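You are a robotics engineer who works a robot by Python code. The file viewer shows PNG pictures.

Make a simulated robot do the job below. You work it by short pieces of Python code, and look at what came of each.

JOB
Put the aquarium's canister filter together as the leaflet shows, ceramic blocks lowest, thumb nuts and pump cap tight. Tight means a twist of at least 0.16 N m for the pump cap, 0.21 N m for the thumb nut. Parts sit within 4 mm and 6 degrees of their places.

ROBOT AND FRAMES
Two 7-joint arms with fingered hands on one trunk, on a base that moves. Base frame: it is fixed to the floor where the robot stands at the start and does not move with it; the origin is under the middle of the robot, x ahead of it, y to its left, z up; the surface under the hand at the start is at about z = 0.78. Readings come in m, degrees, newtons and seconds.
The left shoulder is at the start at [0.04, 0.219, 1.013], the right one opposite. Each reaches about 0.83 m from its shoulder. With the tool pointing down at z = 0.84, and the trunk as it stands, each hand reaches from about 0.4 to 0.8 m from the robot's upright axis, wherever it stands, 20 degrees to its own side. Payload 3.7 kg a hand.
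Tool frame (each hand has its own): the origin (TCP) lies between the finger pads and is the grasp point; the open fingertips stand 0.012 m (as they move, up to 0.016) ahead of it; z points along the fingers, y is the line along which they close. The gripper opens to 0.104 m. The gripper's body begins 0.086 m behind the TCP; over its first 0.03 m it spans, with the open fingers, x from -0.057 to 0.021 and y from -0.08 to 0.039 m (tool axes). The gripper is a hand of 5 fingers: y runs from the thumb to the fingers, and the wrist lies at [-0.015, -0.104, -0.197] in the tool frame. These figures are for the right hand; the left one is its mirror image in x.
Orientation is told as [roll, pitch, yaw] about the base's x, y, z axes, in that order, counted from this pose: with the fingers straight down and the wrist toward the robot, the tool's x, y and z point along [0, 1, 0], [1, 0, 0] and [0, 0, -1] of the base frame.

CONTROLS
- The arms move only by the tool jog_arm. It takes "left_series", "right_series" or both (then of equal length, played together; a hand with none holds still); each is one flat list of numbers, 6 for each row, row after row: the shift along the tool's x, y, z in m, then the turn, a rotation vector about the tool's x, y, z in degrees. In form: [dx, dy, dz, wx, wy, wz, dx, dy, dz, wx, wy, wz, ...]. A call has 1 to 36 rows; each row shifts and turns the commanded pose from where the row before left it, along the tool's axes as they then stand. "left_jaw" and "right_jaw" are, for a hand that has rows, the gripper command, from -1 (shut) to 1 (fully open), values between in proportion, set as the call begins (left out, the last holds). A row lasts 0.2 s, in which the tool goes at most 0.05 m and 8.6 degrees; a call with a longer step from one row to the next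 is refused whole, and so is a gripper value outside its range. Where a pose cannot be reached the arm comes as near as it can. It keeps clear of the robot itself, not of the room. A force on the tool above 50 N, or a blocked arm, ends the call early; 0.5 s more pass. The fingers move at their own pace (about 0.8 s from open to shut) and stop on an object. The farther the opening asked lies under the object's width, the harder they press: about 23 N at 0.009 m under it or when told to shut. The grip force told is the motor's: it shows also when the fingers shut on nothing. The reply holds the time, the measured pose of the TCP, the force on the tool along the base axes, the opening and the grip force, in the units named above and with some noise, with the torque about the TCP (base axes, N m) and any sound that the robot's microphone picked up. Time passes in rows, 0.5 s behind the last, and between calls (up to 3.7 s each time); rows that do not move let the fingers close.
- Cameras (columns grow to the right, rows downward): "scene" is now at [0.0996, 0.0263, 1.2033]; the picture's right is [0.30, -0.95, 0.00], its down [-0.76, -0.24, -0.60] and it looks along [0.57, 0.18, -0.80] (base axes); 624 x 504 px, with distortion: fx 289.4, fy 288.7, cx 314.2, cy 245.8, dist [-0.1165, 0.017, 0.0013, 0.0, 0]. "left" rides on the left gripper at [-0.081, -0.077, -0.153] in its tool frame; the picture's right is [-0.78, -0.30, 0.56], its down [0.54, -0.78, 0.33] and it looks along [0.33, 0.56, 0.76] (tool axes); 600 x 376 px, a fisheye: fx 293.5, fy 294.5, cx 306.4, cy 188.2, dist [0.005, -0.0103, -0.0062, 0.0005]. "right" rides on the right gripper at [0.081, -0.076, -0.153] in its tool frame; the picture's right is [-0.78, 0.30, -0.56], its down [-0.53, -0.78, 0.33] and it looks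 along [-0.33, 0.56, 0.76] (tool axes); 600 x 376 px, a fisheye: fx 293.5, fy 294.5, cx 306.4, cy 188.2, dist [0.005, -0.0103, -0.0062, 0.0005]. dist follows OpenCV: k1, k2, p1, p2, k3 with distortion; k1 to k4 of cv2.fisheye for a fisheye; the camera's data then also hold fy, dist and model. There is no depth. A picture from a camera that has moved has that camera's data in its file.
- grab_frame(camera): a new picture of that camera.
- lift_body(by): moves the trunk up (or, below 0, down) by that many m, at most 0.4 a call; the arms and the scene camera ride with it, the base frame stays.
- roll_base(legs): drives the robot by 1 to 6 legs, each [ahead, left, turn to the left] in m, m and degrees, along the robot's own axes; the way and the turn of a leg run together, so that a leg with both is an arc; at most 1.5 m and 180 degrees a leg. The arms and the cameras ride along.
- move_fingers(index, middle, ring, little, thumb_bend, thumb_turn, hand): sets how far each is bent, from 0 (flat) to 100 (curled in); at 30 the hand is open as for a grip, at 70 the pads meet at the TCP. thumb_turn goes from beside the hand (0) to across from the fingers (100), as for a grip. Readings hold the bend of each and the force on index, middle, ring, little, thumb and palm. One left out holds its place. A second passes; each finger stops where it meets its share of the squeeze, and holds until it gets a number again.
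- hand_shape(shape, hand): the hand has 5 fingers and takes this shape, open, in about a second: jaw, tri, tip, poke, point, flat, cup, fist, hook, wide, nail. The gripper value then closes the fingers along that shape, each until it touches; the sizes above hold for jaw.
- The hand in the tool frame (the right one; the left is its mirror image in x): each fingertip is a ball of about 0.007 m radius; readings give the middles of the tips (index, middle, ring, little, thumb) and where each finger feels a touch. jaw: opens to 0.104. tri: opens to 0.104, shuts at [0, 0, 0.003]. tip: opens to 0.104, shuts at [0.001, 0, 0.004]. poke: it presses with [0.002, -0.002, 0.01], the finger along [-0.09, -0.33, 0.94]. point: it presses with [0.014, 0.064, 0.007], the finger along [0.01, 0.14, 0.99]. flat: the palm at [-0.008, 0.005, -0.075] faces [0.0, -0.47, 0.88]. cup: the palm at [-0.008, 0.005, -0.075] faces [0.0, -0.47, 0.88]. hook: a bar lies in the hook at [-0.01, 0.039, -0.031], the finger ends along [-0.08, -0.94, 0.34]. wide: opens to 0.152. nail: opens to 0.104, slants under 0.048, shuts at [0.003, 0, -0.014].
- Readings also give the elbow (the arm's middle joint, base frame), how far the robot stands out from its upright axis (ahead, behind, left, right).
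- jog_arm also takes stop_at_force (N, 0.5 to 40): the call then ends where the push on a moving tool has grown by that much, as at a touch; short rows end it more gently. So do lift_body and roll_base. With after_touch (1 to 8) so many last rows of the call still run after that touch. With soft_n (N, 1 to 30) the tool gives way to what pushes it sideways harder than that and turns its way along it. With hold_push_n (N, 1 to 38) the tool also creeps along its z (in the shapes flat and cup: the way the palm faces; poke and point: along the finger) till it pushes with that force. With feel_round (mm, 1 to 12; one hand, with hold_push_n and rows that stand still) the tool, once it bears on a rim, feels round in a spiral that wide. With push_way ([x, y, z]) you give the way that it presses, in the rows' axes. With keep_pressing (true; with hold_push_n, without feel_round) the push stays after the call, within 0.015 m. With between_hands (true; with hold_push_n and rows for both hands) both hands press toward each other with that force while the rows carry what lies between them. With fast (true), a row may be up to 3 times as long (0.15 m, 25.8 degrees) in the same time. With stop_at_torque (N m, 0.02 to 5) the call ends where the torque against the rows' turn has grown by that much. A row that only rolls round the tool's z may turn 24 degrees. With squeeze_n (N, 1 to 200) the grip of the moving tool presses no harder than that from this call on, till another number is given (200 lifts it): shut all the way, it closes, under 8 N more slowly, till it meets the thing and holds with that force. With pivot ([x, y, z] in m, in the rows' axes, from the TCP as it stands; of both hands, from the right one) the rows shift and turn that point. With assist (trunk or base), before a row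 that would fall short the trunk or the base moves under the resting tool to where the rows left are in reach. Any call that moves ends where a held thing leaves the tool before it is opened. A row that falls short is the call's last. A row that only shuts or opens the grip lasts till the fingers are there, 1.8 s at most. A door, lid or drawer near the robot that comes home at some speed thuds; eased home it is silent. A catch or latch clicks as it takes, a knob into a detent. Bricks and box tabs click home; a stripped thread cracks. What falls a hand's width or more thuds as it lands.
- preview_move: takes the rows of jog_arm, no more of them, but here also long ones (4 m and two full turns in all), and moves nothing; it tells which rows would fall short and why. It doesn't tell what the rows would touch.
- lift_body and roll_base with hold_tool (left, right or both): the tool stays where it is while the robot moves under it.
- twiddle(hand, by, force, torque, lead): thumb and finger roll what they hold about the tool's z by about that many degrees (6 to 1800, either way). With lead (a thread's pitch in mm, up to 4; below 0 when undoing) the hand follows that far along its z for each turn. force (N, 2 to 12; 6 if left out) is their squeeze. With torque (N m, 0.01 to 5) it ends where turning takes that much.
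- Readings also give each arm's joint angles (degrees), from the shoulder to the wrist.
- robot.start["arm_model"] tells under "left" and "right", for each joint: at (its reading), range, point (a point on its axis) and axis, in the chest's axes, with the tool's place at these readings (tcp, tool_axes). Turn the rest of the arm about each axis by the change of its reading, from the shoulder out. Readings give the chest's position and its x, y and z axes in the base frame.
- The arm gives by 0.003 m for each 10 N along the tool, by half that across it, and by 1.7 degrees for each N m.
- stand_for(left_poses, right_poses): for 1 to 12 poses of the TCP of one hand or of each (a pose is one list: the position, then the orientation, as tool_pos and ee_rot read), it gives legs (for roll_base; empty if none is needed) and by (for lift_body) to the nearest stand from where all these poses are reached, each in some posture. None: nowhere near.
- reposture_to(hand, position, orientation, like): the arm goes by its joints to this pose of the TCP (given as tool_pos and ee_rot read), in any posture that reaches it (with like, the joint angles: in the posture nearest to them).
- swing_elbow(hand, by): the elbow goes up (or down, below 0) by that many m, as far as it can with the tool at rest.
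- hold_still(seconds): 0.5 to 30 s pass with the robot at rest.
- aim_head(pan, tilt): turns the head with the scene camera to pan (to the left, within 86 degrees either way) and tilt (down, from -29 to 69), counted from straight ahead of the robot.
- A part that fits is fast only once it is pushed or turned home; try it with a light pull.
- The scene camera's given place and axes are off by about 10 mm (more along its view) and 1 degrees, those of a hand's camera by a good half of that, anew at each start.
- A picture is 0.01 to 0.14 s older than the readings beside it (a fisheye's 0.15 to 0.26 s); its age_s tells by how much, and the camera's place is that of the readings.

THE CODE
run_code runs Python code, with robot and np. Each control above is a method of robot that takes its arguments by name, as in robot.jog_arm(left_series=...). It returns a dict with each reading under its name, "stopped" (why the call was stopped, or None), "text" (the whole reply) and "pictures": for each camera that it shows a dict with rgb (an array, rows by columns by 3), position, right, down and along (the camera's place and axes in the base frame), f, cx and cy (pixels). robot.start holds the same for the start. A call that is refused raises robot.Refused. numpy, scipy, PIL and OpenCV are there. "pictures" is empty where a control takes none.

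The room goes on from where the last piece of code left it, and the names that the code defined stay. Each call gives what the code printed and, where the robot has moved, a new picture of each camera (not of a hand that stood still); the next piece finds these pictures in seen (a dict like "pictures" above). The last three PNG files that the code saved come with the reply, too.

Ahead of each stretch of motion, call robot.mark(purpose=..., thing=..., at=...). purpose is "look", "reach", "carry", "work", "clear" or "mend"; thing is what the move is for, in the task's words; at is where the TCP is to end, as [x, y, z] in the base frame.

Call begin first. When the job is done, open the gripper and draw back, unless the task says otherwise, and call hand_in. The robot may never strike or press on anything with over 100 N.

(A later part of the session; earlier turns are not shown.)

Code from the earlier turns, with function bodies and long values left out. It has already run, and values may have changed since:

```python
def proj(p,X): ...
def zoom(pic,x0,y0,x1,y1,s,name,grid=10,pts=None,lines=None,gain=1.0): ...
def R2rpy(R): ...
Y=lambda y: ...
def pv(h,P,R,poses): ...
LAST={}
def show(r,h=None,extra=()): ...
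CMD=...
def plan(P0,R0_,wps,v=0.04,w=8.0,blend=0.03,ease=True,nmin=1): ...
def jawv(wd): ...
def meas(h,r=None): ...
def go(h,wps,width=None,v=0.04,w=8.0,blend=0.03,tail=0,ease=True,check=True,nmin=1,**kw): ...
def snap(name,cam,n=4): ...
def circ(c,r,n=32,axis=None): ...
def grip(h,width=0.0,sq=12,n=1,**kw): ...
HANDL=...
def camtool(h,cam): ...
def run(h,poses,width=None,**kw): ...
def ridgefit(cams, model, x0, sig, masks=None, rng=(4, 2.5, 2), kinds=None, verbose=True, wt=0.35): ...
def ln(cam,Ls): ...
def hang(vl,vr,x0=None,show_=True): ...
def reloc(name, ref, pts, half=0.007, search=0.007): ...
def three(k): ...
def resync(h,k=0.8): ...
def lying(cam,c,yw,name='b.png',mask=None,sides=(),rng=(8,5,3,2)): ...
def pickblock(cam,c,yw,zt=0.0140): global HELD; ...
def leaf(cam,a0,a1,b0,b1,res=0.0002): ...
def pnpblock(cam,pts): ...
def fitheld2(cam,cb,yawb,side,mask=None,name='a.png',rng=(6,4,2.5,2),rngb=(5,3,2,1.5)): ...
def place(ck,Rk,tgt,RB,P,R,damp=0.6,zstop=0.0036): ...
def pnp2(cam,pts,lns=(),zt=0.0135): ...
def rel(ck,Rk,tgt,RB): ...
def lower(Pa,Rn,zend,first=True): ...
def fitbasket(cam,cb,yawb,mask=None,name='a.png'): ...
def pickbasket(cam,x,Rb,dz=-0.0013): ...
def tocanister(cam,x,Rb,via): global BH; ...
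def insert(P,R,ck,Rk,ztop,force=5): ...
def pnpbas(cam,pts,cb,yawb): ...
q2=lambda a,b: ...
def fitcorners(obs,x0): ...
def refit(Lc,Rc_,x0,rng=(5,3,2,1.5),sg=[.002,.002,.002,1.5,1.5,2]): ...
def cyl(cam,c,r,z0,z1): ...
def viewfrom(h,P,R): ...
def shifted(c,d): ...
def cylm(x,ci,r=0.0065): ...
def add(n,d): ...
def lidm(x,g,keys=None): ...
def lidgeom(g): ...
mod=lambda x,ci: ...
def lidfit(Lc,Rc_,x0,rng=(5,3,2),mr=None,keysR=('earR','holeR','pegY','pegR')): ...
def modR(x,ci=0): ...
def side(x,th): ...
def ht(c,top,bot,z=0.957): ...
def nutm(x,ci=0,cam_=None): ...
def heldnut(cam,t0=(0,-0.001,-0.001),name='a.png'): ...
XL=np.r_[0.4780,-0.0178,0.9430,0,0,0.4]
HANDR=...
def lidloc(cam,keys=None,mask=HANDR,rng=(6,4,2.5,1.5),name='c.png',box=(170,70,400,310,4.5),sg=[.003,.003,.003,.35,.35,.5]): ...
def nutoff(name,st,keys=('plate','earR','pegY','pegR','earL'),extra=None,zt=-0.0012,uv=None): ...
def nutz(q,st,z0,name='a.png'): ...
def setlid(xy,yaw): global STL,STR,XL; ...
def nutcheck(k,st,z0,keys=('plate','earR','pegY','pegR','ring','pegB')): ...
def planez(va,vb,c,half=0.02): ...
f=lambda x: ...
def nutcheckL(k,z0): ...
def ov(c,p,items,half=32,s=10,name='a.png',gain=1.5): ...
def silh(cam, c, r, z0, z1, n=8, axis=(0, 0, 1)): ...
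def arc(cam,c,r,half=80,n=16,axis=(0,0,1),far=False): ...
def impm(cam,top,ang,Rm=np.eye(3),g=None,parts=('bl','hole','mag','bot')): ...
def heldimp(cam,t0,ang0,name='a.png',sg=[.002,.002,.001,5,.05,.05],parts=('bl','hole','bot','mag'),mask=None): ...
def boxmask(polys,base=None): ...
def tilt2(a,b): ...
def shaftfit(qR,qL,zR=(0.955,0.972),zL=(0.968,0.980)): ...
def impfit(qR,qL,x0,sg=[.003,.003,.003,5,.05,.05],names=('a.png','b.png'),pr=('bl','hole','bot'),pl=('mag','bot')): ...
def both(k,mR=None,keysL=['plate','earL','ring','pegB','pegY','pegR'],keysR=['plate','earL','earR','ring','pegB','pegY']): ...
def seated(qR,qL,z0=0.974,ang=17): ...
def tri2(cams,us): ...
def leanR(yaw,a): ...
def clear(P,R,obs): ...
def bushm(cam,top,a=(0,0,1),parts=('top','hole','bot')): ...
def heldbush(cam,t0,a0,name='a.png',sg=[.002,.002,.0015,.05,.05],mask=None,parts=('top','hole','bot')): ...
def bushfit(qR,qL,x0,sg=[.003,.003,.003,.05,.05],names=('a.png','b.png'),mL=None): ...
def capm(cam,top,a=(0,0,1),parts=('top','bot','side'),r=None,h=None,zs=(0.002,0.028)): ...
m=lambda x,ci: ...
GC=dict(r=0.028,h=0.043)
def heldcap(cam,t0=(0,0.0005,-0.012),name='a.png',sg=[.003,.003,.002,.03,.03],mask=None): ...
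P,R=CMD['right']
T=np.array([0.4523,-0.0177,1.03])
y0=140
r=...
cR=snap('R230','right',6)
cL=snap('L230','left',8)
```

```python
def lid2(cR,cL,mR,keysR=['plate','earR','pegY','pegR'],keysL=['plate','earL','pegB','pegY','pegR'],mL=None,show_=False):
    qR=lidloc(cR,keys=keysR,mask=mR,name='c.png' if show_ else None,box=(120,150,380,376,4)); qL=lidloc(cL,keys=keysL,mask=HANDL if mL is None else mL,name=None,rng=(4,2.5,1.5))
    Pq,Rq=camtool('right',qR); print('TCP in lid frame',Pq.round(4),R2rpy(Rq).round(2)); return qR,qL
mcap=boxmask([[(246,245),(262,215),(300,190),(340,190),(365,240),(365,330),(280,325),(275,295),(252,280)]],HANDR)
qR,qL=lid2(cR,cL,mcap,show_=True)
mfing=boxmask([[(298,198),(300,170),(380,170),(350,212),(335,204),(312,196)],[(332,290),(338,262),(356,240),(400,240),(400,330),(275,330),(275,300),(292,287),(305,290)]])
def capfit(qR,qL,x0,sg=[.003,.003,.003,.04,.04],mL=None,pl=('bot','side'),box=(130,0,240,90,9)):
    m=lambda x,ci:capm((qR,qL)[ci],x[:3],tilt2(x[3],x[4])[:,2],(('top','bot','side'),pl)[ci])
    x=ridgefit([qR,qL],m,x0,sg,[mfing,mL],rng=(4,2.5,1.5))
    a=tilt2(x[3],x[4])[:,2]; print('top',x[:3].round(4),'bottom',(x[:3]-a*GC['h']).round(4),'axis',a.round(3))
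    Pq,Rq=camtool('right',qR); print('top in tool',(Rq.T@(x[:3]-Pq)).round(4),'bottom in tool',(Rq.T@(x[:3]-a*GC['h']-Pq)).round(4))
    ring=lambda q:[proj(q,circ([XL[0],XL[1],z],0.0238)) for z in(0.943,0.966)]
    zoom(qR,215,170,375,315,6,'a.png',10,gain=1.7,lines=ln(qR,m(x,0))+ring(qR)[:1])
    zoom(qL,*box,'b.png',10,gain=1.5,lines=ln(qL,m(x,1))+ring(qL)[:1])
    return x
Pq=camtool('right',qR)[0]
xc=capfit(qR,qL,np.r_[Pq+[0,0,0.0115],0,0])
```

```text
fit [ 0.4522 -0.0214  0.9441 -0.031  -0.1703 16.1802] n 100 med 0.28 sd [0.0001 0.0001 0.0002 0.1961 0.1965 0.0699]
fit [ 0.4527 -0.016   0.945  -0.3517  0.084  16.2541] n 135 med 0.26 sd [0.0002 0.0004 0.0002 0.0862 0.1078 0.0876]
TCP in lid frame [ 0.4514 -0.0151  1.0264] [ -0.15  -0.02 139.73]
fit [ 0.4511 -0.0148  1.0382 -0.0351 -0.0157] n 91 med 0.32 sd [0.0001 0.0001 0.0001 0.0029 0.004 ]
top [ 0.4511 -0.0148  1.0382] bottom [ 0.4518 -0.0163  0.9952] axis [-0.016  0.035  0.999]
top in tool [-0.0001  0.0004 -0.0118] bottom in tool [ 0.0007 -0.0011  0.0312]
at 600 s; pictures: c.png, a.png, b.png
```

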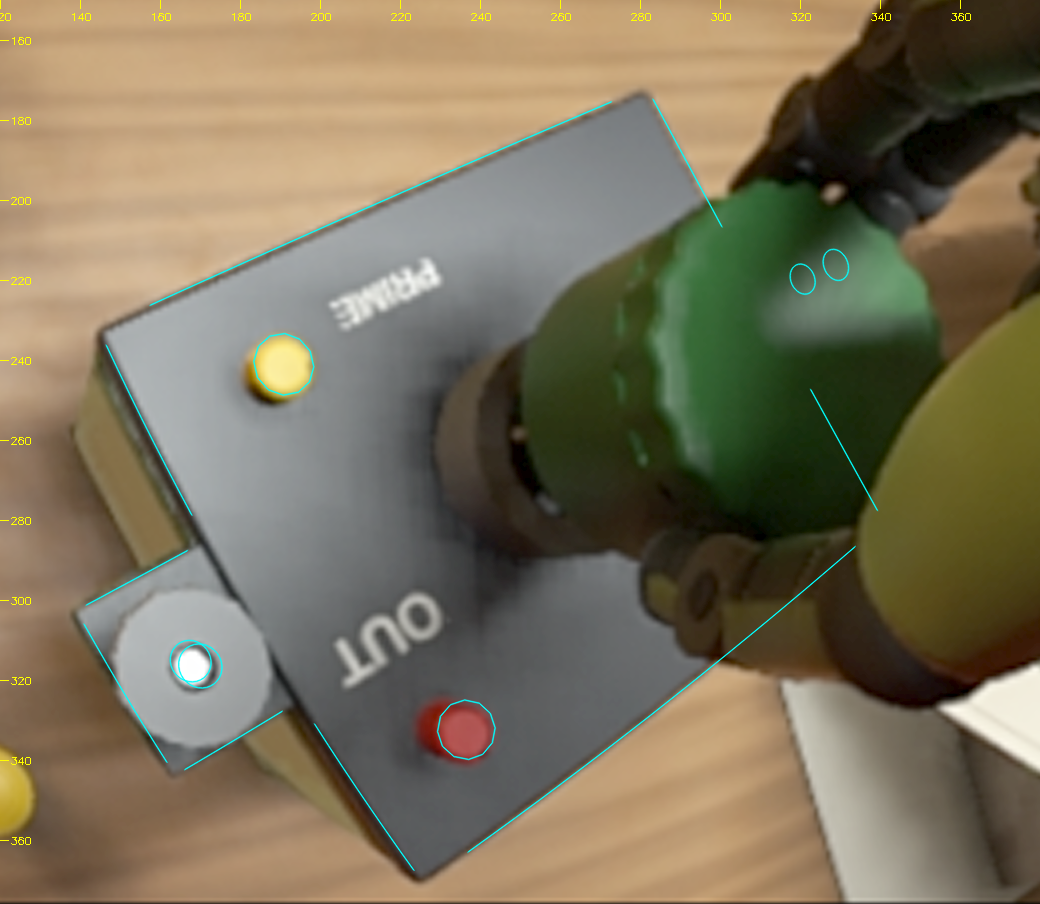

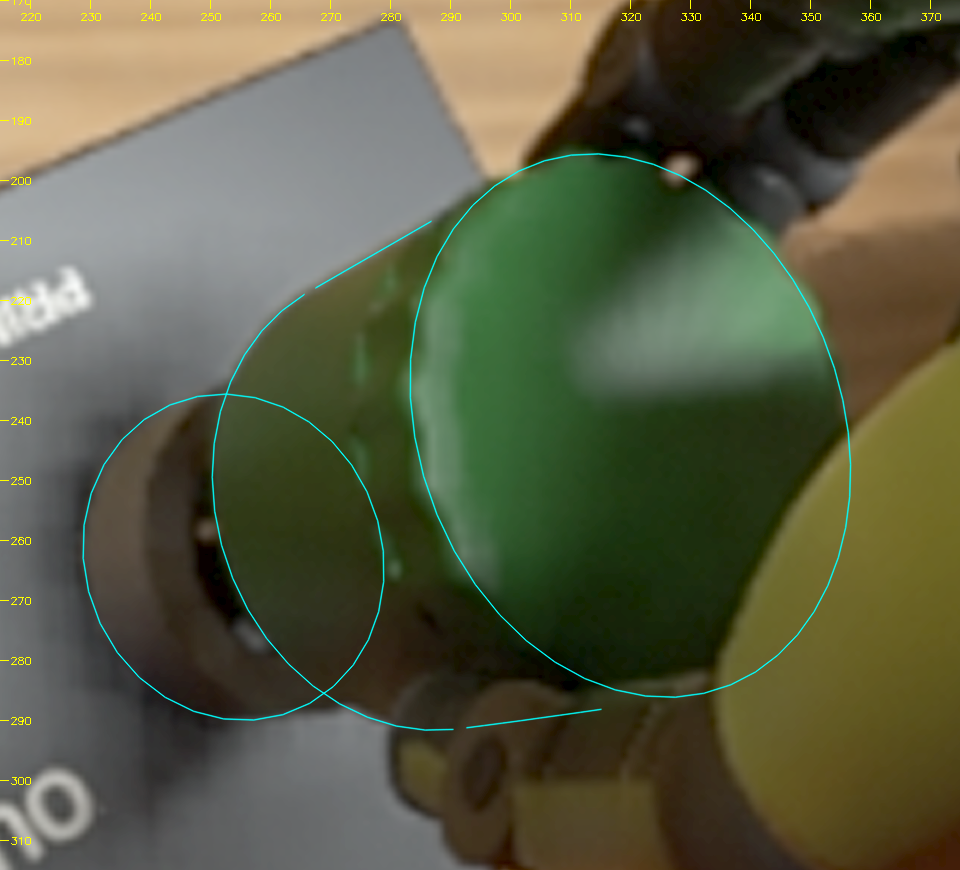

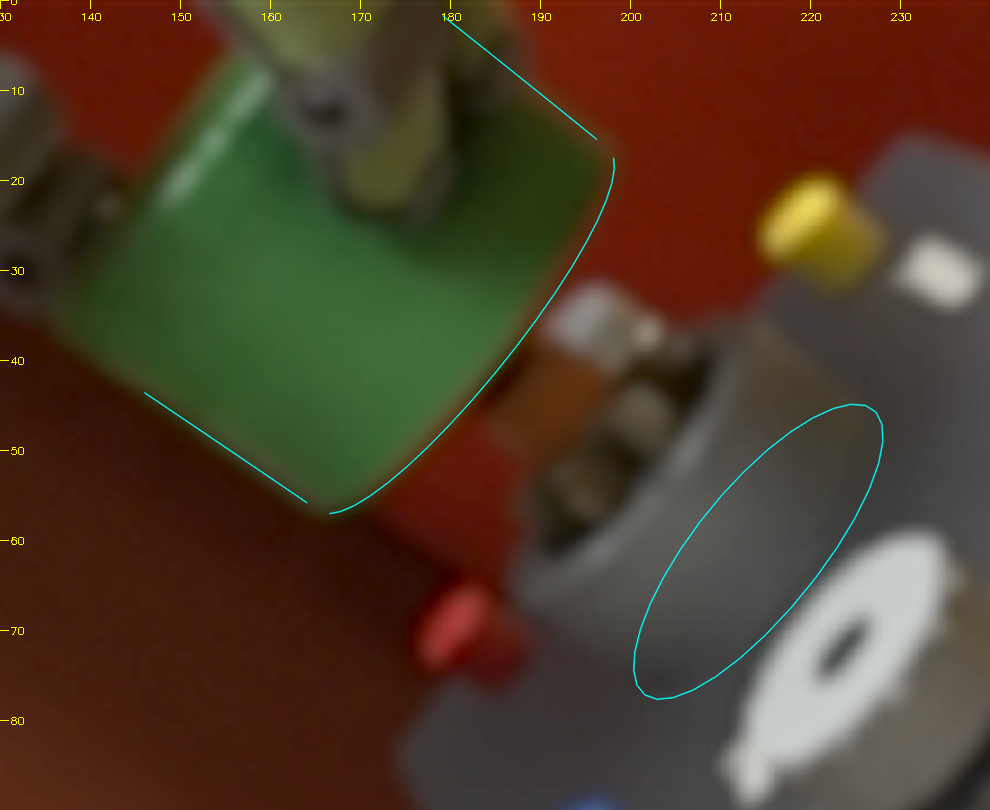

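```python
P,R=CMD['right']
r=go('right',[(P+[0.0007,-0.0017,-0.008],R),(P+[0.0007,-0.0017,-0.026],R)],v=0.006,tail=1,stop_at_force=3)
cR=snap('R231','right',6); cL=snap('L231','left',8)
mLc=boxmask([[(150,10),(205,10),(222,35),(190,75),(150,60)]],HANDL)
qR,qL=lid2(cR,cL,mcap,mL=mLc)
Pq=camtool('right',qR)[0]
xc=capfit(qR,qL,np.r_[Pq+[0,0,0.0118],-0.02,-0.01],box=(145,5,250,95,9))
```

```text
t=601.8 | stopped=None | tool_pos=[0.4522, -0.0194, 1.0024] | ee_rot=[-0.2, 0.2, 139.8] | force=[-0.2, 0.2, 0.0] | wrist_torque=[-0.03, -0.02, 0.03] | gripper_width=0.0475 | grasp_force=12.0 | finger forces=[6.1, 7.0, 0.0, 0.0, 11.8, 0.0] | joint angles=[78.1, 15.9, -67.5, 71.6, 110.1, -100.1, -80.6] | elbow=[0.3448, -0.2893, 1.1355]
   NEW {'right_touch': [[0.0075, 0.0256, 0.0035], [-0.0071, 0.0259, 0.0037], None, None, [0.001, -0.029, 0.0028]], "right joints allow a turn about the tool's z of": [240.0, -90.0]}
   meas-cmd mm [-0.8  0.   0.4] deg [ 0.02 -0.28 -0.2 ] rows 7
fit [ 0.4535 -0.0203  0.9424 -0.2377  0.0567 16.2029] n 99 med 0.23 sd [0.0001 0.0001 0.0002 0.1732 0.1731 0.0596]
fit [ 0.4526 -0.0156  0.9451 -0.2592  0.1564 16.1909] n 116 med 0.26 sd [0.0002 0.0005 0.0002 0.1076 0.1176 0.0879]
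TCP in lid frame [ 0.4514 -0.0176  1.0037] [ -0.38  -0.12 139.67]
fit [ 0.4506 -0.0176  1.0159 -0.0283 -0.0192] n 93 med 0.34 sd [0.0001 0.0001 0.0001 0.0031 0.0039]
top [ 0.4506 -0.0176  1.0159] bottom [ 0.4515 -0.0188  0.9729] axis [-0.019  0.028  0.999]
top in tool [ 0.0004  0.0006 -0.0121] bottom in tool [ 0.0011 -0.0009  0.0308]
at 602 s; pictures: scene, right, a.png, b.png
```

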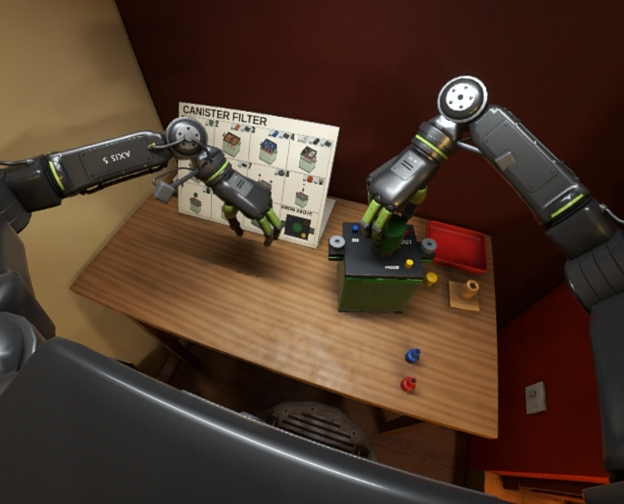

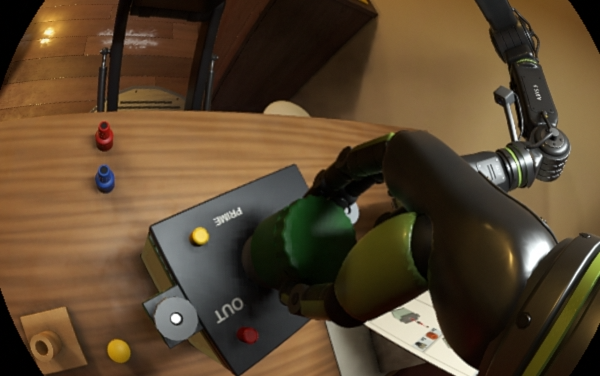

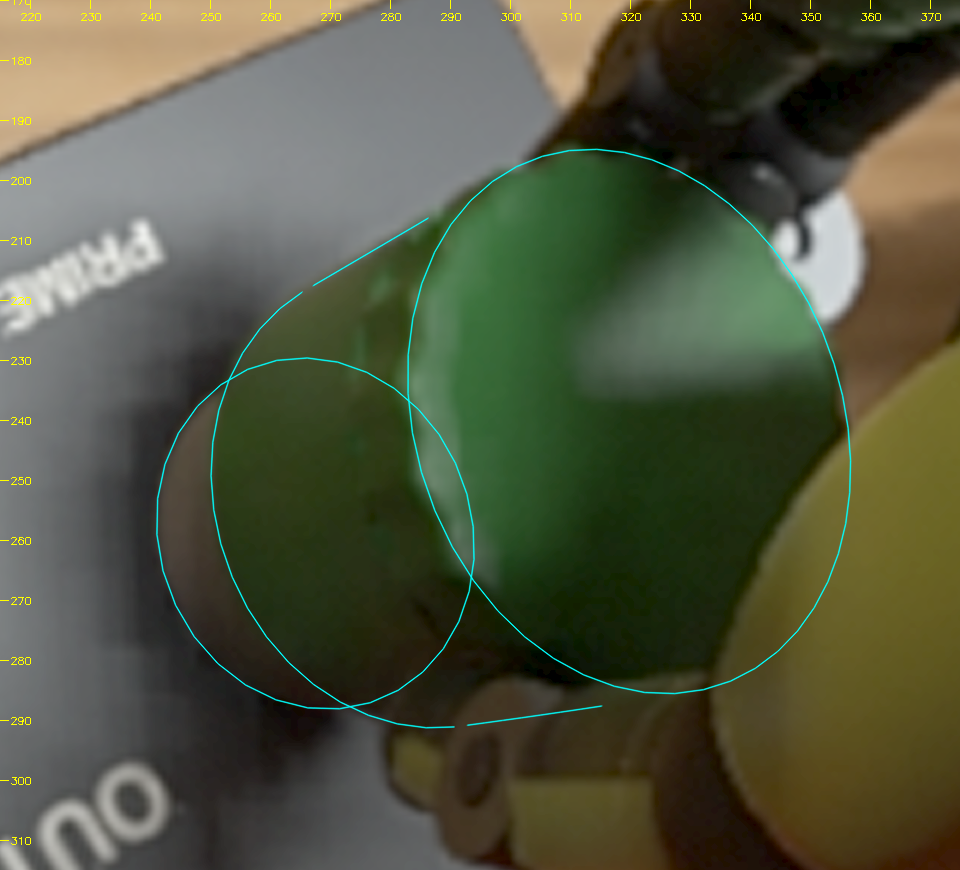

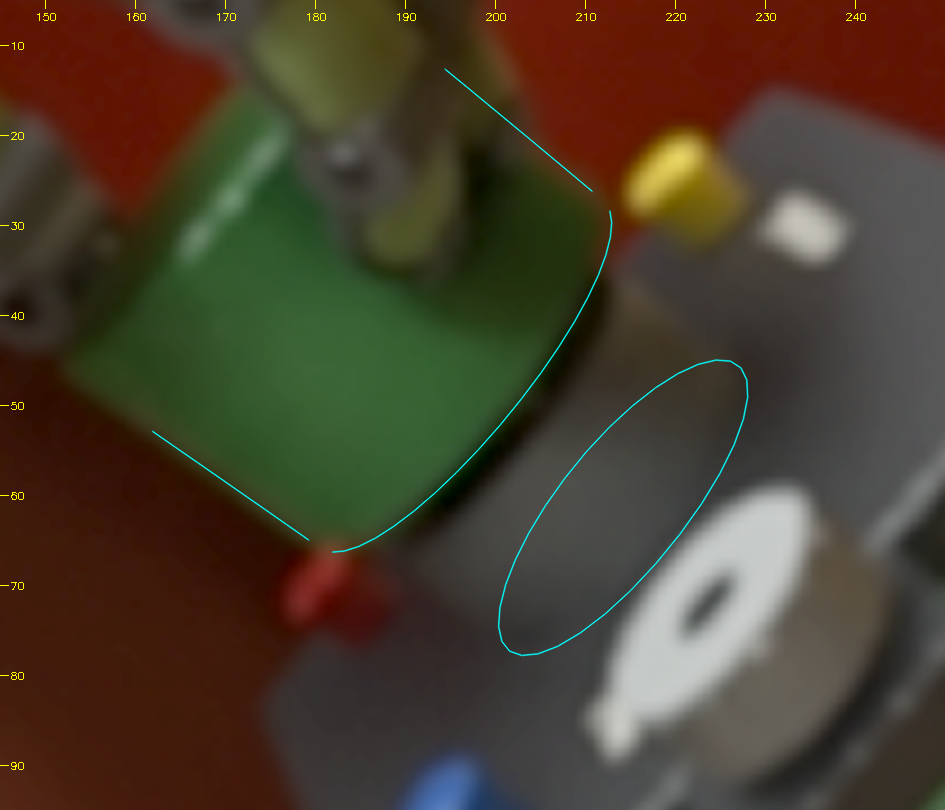

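```python
P,R=CMD['right']
P1=P+[0.0010,0.0006,0]
r=run('right',[(P1+[0,0,-0.002*k],R) for k in range(1,14)],stop_at_force=3)
print(r['right_fingertips'])
cR=snap('R232','right',6); cL=snap('L232','left',8)
mLc=boxmask([[(150,10),(205,10),(232,45),(200,85),(150,60)]],HANDL)
qR,qL=lid2(cR,cL,mcap,mL=mLc)
Pq=camtool('right',qR)[0]
xc=capfit(qR,qL,np.r_[Pq+[0,0,0.0118],-0.02,-0.01],box=(145,5,250,95,9))
```

```text
t=603.8 | stopped=stopped in row 7 (right hand): the force on the tool changed by as much as was asked; the commanded pose now lies on the row's line, as far along as the tool got | tool_pos=[0.4544, -0.0176, 0.9915] | ee_rot=[-0.3, 0.1, 139.8] | force=[1.9, 1.6, -0.9] | wrist_torque=[0.03, 0.05, 0.02] | gripper_width=0.0475 | grasp_force=11.2 | finger forces=[6.0, 7.5, 0.1, 0.0, 12.0, 0.0] | joint angles=[78.0, 16.1, -69.1, 71.3, 110.5, -98.7, -81.7] | elbow=[0.3437, -0.29, 1.1341]
   NEW {'right_touch': [[0.0068, 0.0259, 0.0039], [-0.0064, 0.0266, 0.0037], None, None, [0.0013, -0.0295, 0.0032]], "right joints allow a turn about the tool's z of": [240.0, -90.0], 'stopped in row 7 (right hand)': "the force on the tool changed by as much as was asked; the commanded pose now lies on the row's line, as far along as the tool got"}
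   meas-end mm [ 0.4  1.2 15.5] deg [ 0.17 -0.27 -0.2 ] rows 13
[[0.0079, 0.0305, 0.004], [-0.009, 0.0297, 0.0035], [-0.0251, -0.0035, -0.0649], [-0.0375, -0.0047, -0.0713], [-0.0002, -0.0343, 0.0031]]
fit [ 0.4535 -0.0193  0.9435 -0.102   0.005  16.197 ] n 98 med 0.26 sd [0.0001 0.0001 0.0002 0.1697 0.1644 0.0597]
fit [ 0.4525 -0.0155  0.9451 -0.2099  0.1386 16.1873] n 109 med 0.28 sd [0.0002 0.0005 0.0002 0.1179 0.1183 0.0957]
TCP in lid frame [ 0.4528 -0.0175  0.9912] [ -0.35  -0.19 139.73]
fit [ 0.4524 -0.0174  1.0037 -0.0338 -0.0067] n 95 med 0.39 sd [0.0001 0.0001 0.0001 0.0034 0.0042]
top [ 0.4524 -0.0174  1.0037] bottom [ 0.4527 -0.0189  0.9608] axis [-0.007  0.034  0.999]
top in tool [ 0.0001  0.0004 -0.0125] bottom in tool [ 0.0013 -0.0009  0.0304]
at 604 s; pictures: scene, right, a.png, b.png
```

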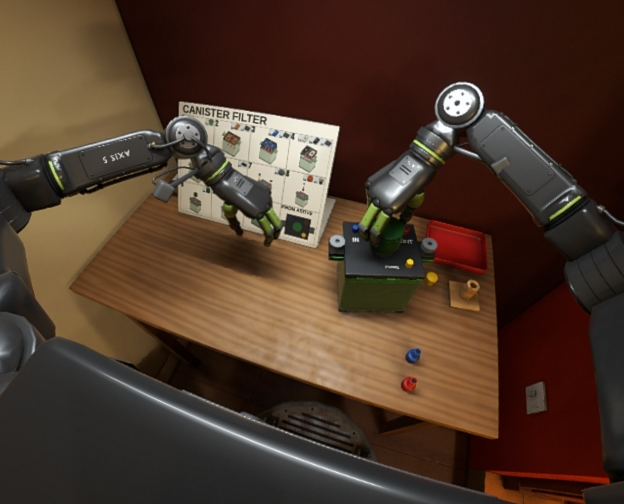

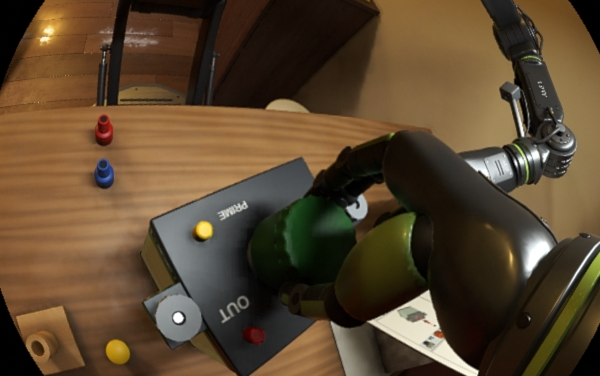

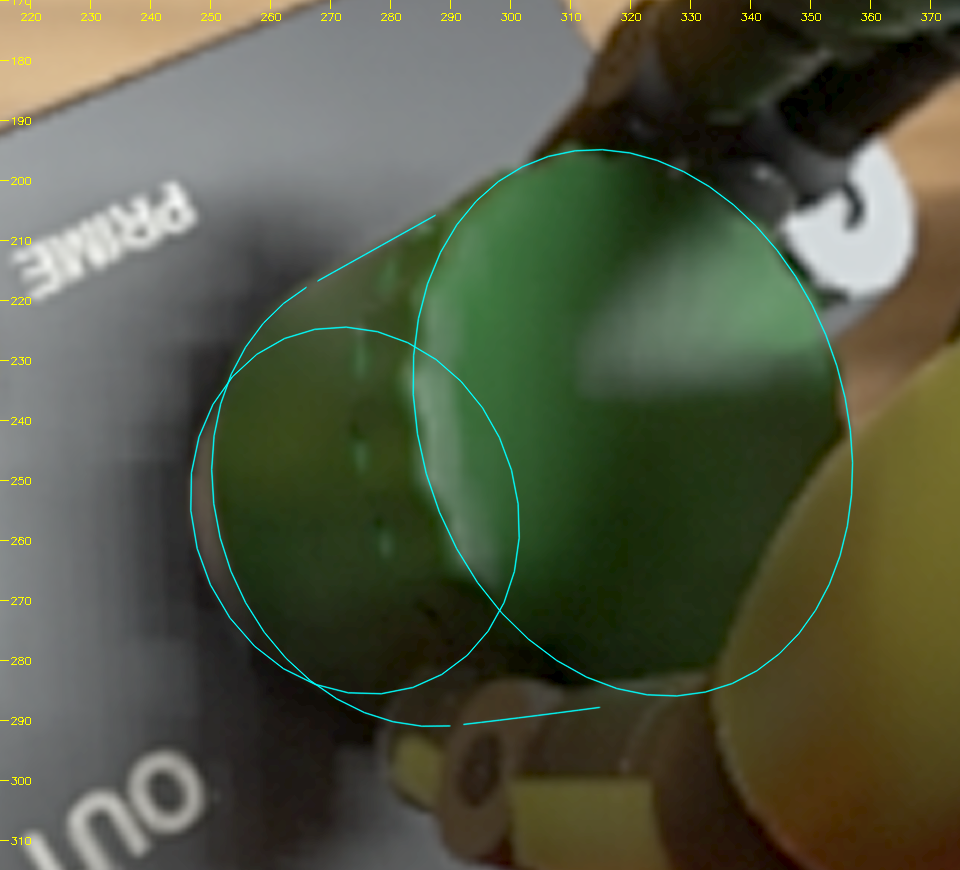

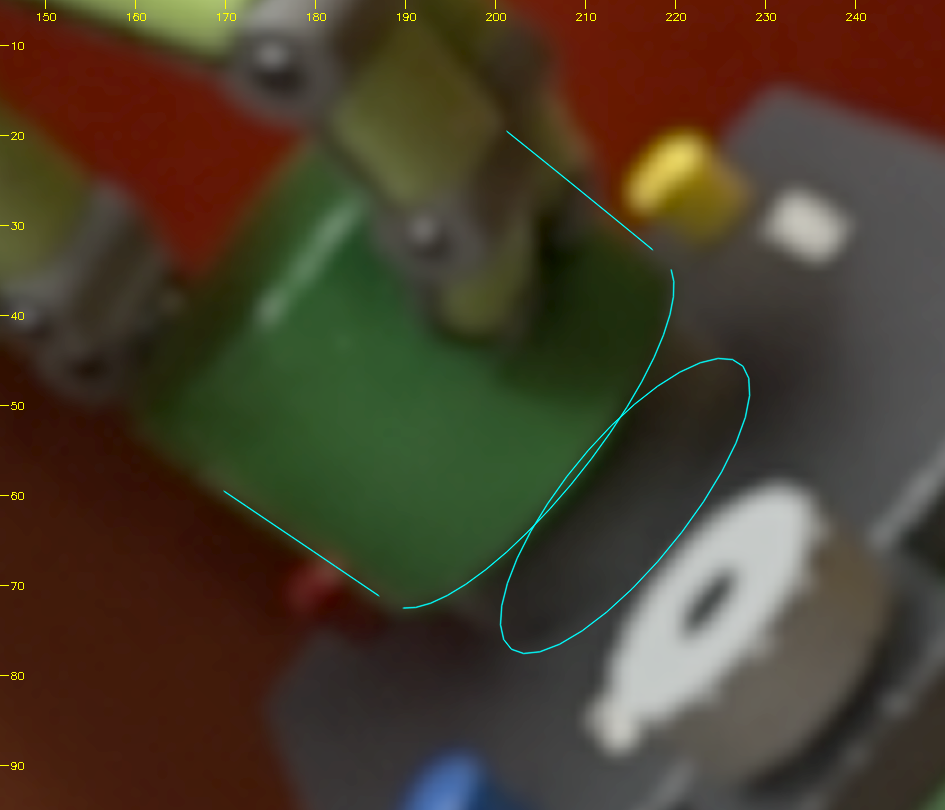

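```python
robot.mark(purpose='work',thing='green pump cap',at=[0.4523,-0.0177,0.985])
rows=[0,0,0,0,0,3.0]+[0,0,0,0,0,6.0]*19
r=robot.jog_arm(right_series=rows,pivot=[0.0005,0.0,0.0],soft_n=2.5,hold_push_n=2,stop_at_torque=0.10,squeeze_n=8)
show(r,'right',['right_fingertips']); CMD['right']=meas('right',r)
robot_t=r['t']
cR=snap('R233','right',6); cL=snap('L233','left',8)
qR,qL=lid2(cR,cL,mcap,mL=mLc,keysR=['plate','earL','earR','pegY','pegB'],show_=True)
Pq=camtool('right',qR)[0]
xc=capfit(qR,qL,np.r_[Pq+[0,0,0.0118],0,0],box=(145,5,250,95,9))
```

```text
t=608.2 | stopped=None | tool_pos=[0.4546, -0.0203, 0.9897] | ee_rot=[0.4, -0.2, 23.0] | force=[2.0, 0.1, 0.8] | wrist_torque=[-0.05, -0.02, 0.06] | gripper_width=0.0485 | grasp_force=8.0 | finger forces=[4.7, 4.7, 0.1, 0.0, 7.4, 0.1] | joint angles=[73.1, 29.1, -71.7, 117.5, 48.8, -86.0, 58.6] | elbow=[0.3141, -0.3576, 1.1133] | fingertips=[[0.0079, 0.0305, 0.004], [-0.0093, 0.0311, 0.0048], [-0.0251, -0.0035, -0.0649], [-0.0375, -0.0047, -0.0713], [-0.0002, -0.0343, 0.0031]]
   NEW {'right_touch': [[0.0069, 0.0261, 0.0041], [-0.0073, 0.0262, 0.0046], None, None, [0.0007, -0.0293, 0.0028]], "right joints allow a turn about the tool's z of": [120.0, -210.0]}
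fit [ 0.4539 -0.0184  0.9429  0.4487  0.7007 14.6963] n 95 med 0.34 sd [0.0001 0.0001 0.0002 0.229  0.1723 0.1042]
fit [ 0.4525 -0.0148  0.9449  0.2403  0.0369 16.23  ] n 108 med 0.3 sd [0.0002 0.0005 0.0002 0.1328 0.1224 0.0934]
TCP in lid frame [ 0.4521 -0.0185  0.9897] [-0.4  -0.72 24.31]
fit [ 0.452  -0.0177  1.0023  0.0132  0.0031] n 92 med 0.34 sd [0.0001 0.0001 0.0001 0.0038 0.0037]
top [ 0.452  -0.0177  1.0023] bottom [ 0.4519 -0.0171  0.9593] axis [ 0.003 -0.013  1.   ]
top in tool [ 0.0007  0.0004 -0.0125] bottom in tool [ 0.0016 -0.      0.0305]
at 608 s; pictures: scene, right, c.png, a.png, b.png
```

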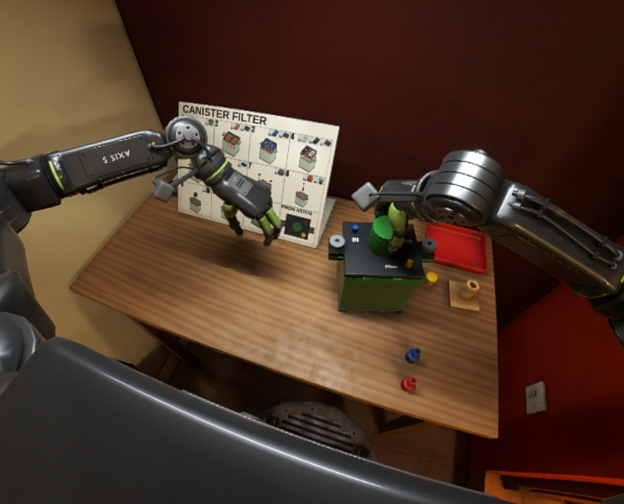

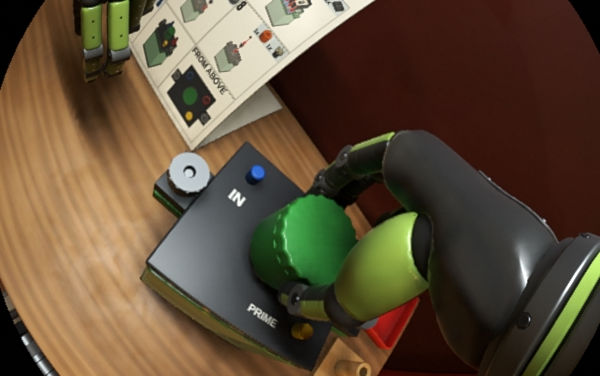

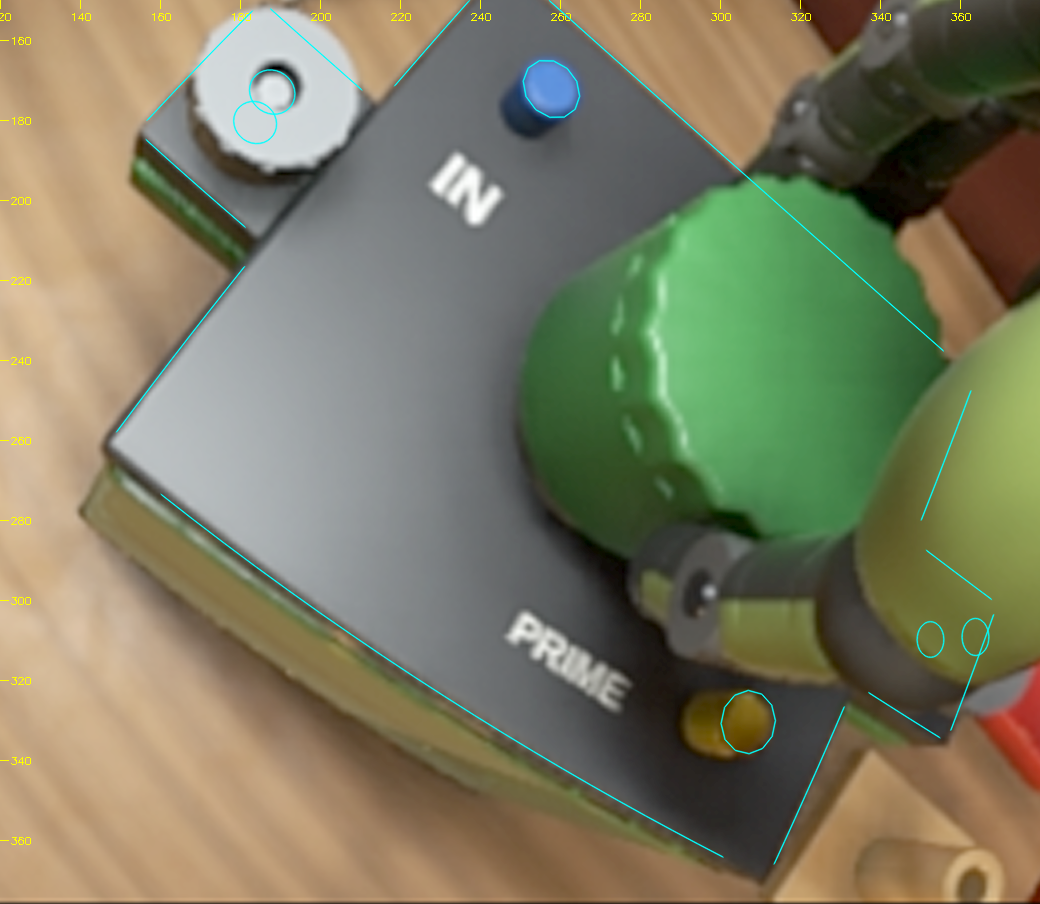

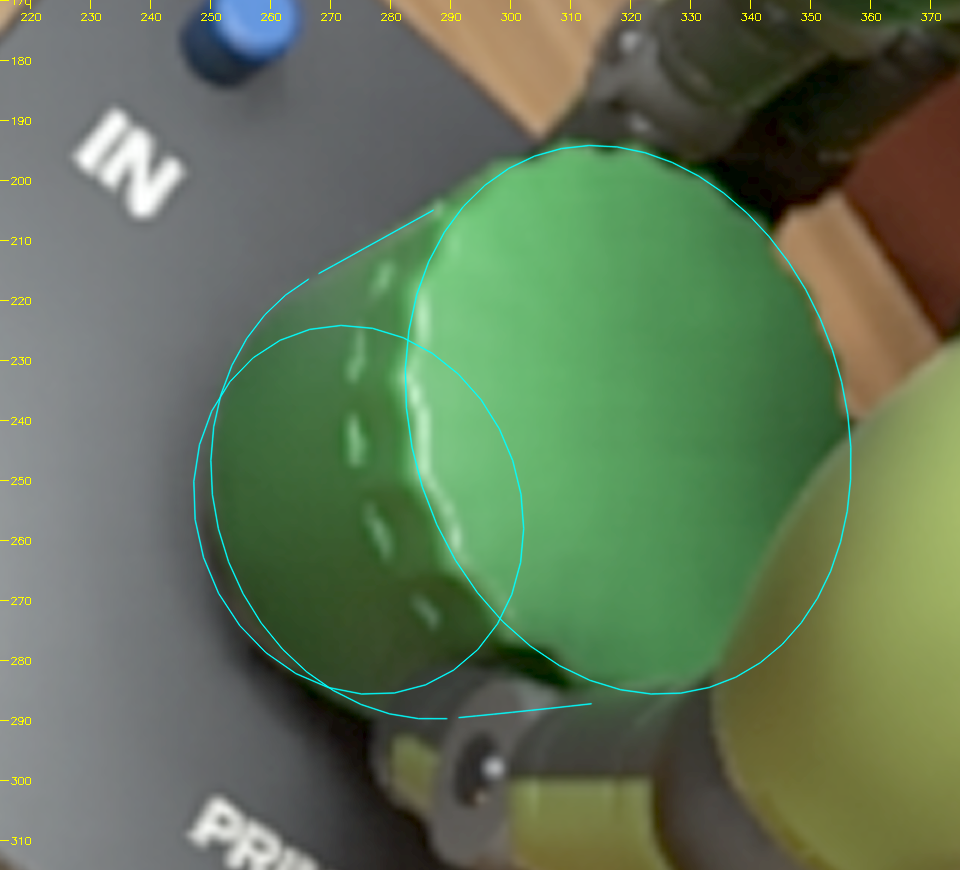

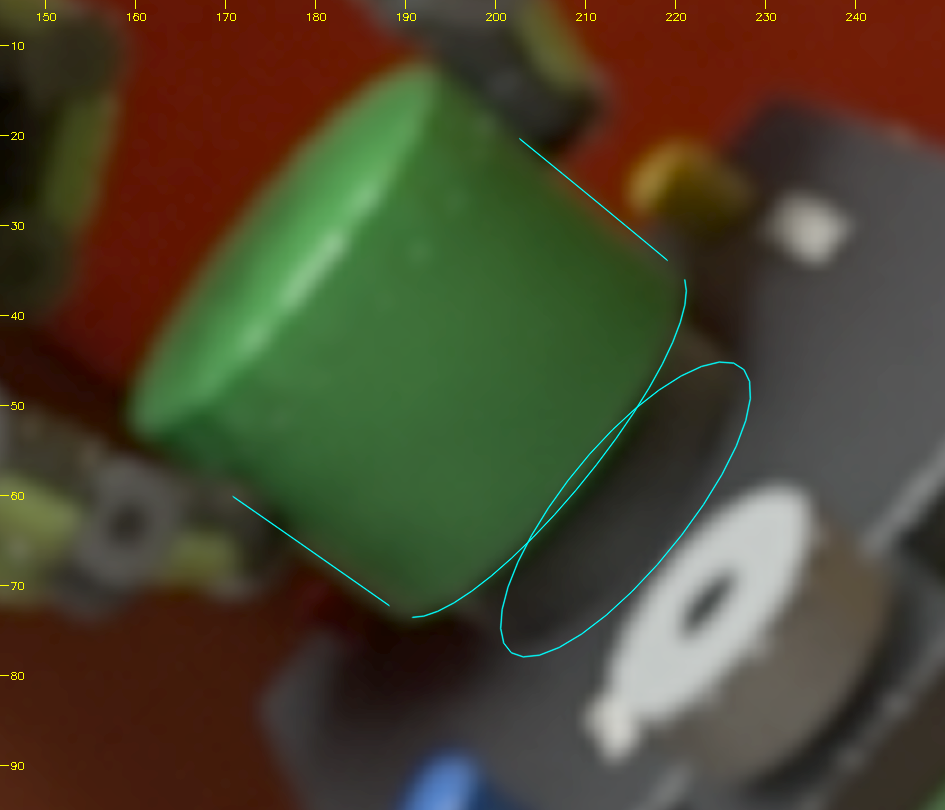

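```python
print(LAST['t'],LAST['right_tool_pos'],LAST['right_ee_rot'],LAST['right_gripper_width'],LAST['right_grasp_force'])
rows=[0,0,0,0,0,3.0]+[0,0,0,0,0,6.0]*22
t=robot.preview_move(right_series=rows)
print(t['text'][:120]); print(t.get('t'),t.get('right_tool_pos'),t.get('right_ee_rot'))
```

```text
608.2 [0.4546, -0.0203, 0.9897] [0.4, -0.2, 23.0] 0.0485 8.0
every row is in reach
right fingertips at the last pose, as now bent (base frame): [[0.45, -0.051, 0.985], [0.434, -0.04
None None None
at 608 s; pictures: scene
```

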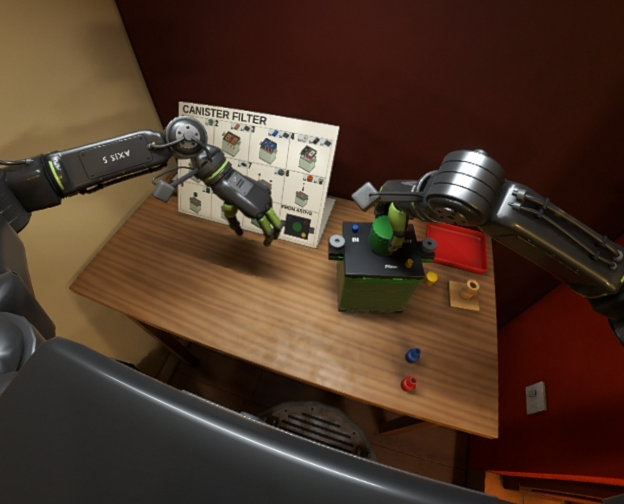

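```python
robot.mark(purpose='work',thing='green pump cap',at=[0.4523,-0.0177,0.987])
rows=[0,0,0,0,0,3.0]+[0,0,0,0,0,6.0]*19+[0,0,0,0,0,3.0]
r=robot.jog_arm(right_series=rows,pivot=[0.0007,0.0003,0.0],soft_n=2.5,hold_push_n=2,stop_at_torque=0.10)
show(r,'right',['right_fingertips']); CMD['right']=meas('right',r)
cR=snap('R234','right',6); cL=snap('L234','left',8)
qL=lidloc(cL,keys=['plate','earL','pegB','pegY'],mask=mLc,name=None,rng=(4,2.5,1.5))
def capL(qL,z0,name='b.png'):
    m=lambda x,ci:capm(qL,[x[0],XL[1],x[1]],parts=('bot','side'))
    x=ridgefit(qL,m,[XL[0],z0],[.001,.004],None,rng=(4,2.5,1.5)); print('cap top z',x[1].round(4),'bottom',(x[1]-GC['h']).round(4))
    zoom(qL,145,5,280,115,7.5,name,10,gain=1.5,lines=ln(qL,m(x,0))); return x
capL(qL,1.001)
```

```text
t=612.8 | stopped=None | tool_pos=[0.4519, -0.0194, 0.9889] | ee_rot=[0.2, 0.0, -96.9] | force=[-0.8, -3.4, -0.1] | wrist_torque=[-0.1, 0.02, 0.02] | gripper_width=0.0485 | grasp_force=7.9 | finger forces=[5.2, 5.5, 0.0, 0.0, 7.5, 0.1] | joint angles=[98.7, -1.9, -102.6, 75.1, 96.1, -116.4, 171.1] | elbow=[0.3509, -0.1912, 1.2364] | fingertips=[[0.0079, 0.0305, 0.004], [-0.0079, 0.0299, 0.0039], [-0.0251, -0.0035, -0.0649], [-0.0375, -0.0047, -0.0713], [-0.0007, -0.0344, 0.0029]]
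   NEW {'right_touch': [[0.0072, 0.026, 0.0038], [-0.0066, 0.0259, 0.0046], None, None, [0.0002, -0.0282, 0.0029]], "right joints allow a turn about the tool's z of": [0.0, -330.0]}
fit [ 0.4525 -0.015   0.945   0.1854 -0.161  16.0415] n 109 med 0.26 sd [0.0002 0.0006 0.0002 0.1235 0.1459 0.0863]
fit [0.4519 1.0019] n 36 med 0.33 sd [0.0001 0.0002]
cap top z 1.0019 bottom 0.9589
at 613 s; pictures: scene, right, b.png
```

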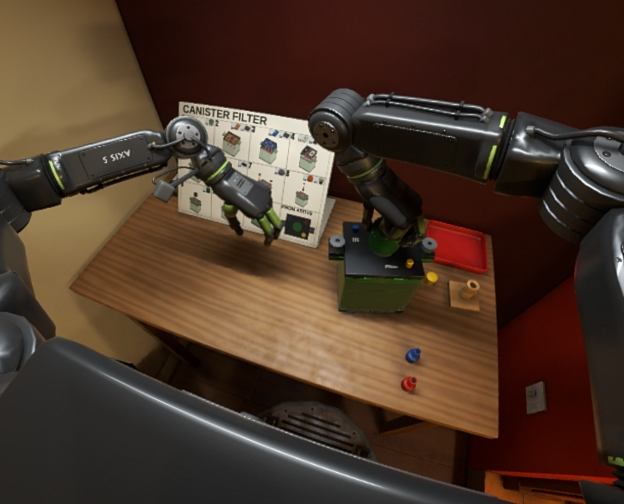

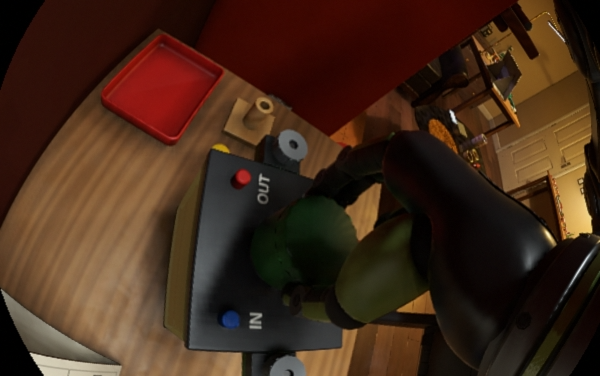

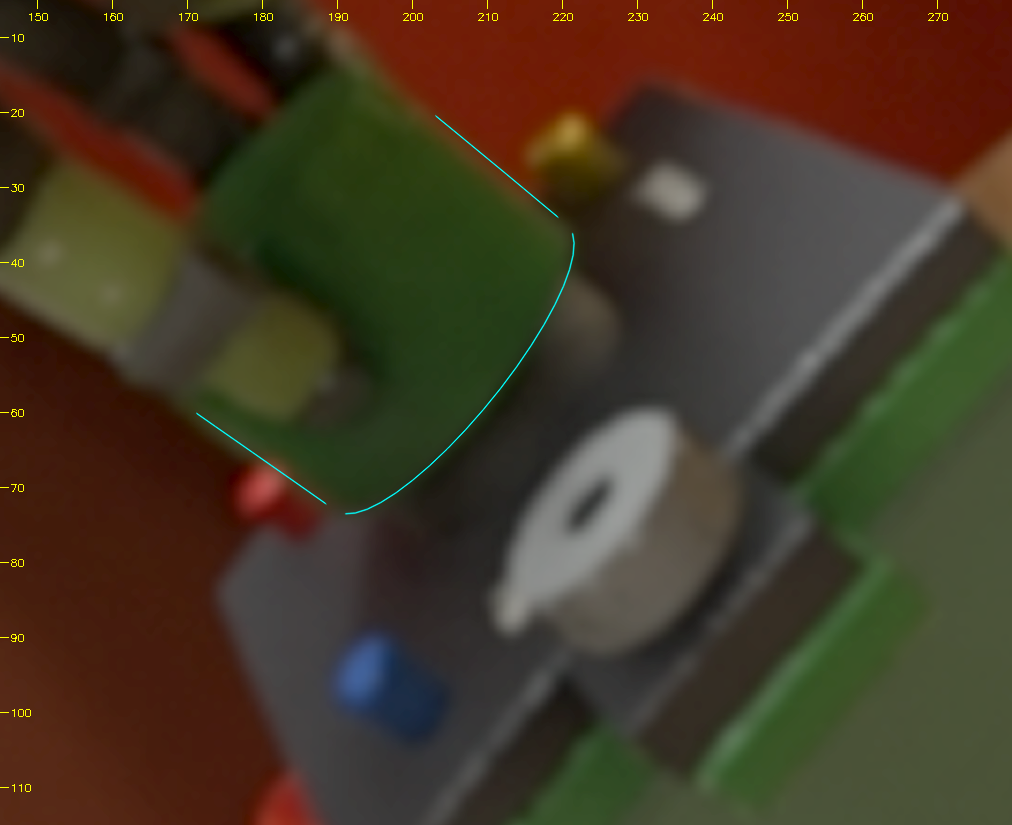

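```python
def windback(yaw_to,step=14.0,width=0.078,shift=(0,0,0),dry=False):
    P,R=CMD['right']; y0=R2rpy(R)[2]; tot=yaw_to-y0; n=int(np.ceil(abs(tot)/step))+1
    w=np.ones(n); w[0]=w[-1]=0.5; w=w/w.sum()
    rows=[0.]*6
    for k in range(n): rows+=[0,0,0,0,0,float(-tot*w[k])]
    t=robot.preview_move(right_series=rows)['text']
    if dry or not t.startswith('every row'): print(t[:300]); return None
    r=robot.jog_arm(right_series=rows+[0.]*6,right_jaw=jawv(width)); show(r,'right'); CMD['right']=meas('right',r); return r
robot.mark(purpose='work',thing='green pump cap',at=[0.4523,-0.0177,0.989])
r=windback(138)
cR=snap('R235','right',6)
x=heldcap(cR,t0=(0,0.0005,-0.0125),sg=[.003,.003,.0015,.01,.01],mask=boxmask([[(332,290),(338,262),(356,240),(400,240),(400,330),(275,330),(275,300)]]))
```

```text
t=617.9 | stopped=None | tool_pos=[0.453, -0.0181, 0.9901] | ee_rot=[-0.2, -0.2, 138.3] | force=[-0.4, 1.0, 0.4] | wrist_torque=[-0.04, 0.05, -0.01] | gripper_width=0.0784 | grasp_force=0.1 | finger forces=[0.0, 0.1, 0.0, 0.1, 0.0, 0.0] | joint angles=[91.0, 18.7, -92.1, 71.8, 128.6, -85.8, -87.2] | elbow=[0.3466, -0.3029, 1.1913]
   NEW {"right joints allow a turn about the tool's z of": [240.0, -90.0]}
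fit [ 0.4542 -0.0205  1.0019 -0.0295  0.0138] n 73 med 0.4 sd [0.0001 0.0002 0.0002 0.0034 0.0035]
top in tool [ 0.0003 -0.0005 -0.0137] bottom in tool [ 0.0017 -0.0011  0.0293] tilt [-1.7  0.8]
at 618 s; pictures: scene, right, a.png
```

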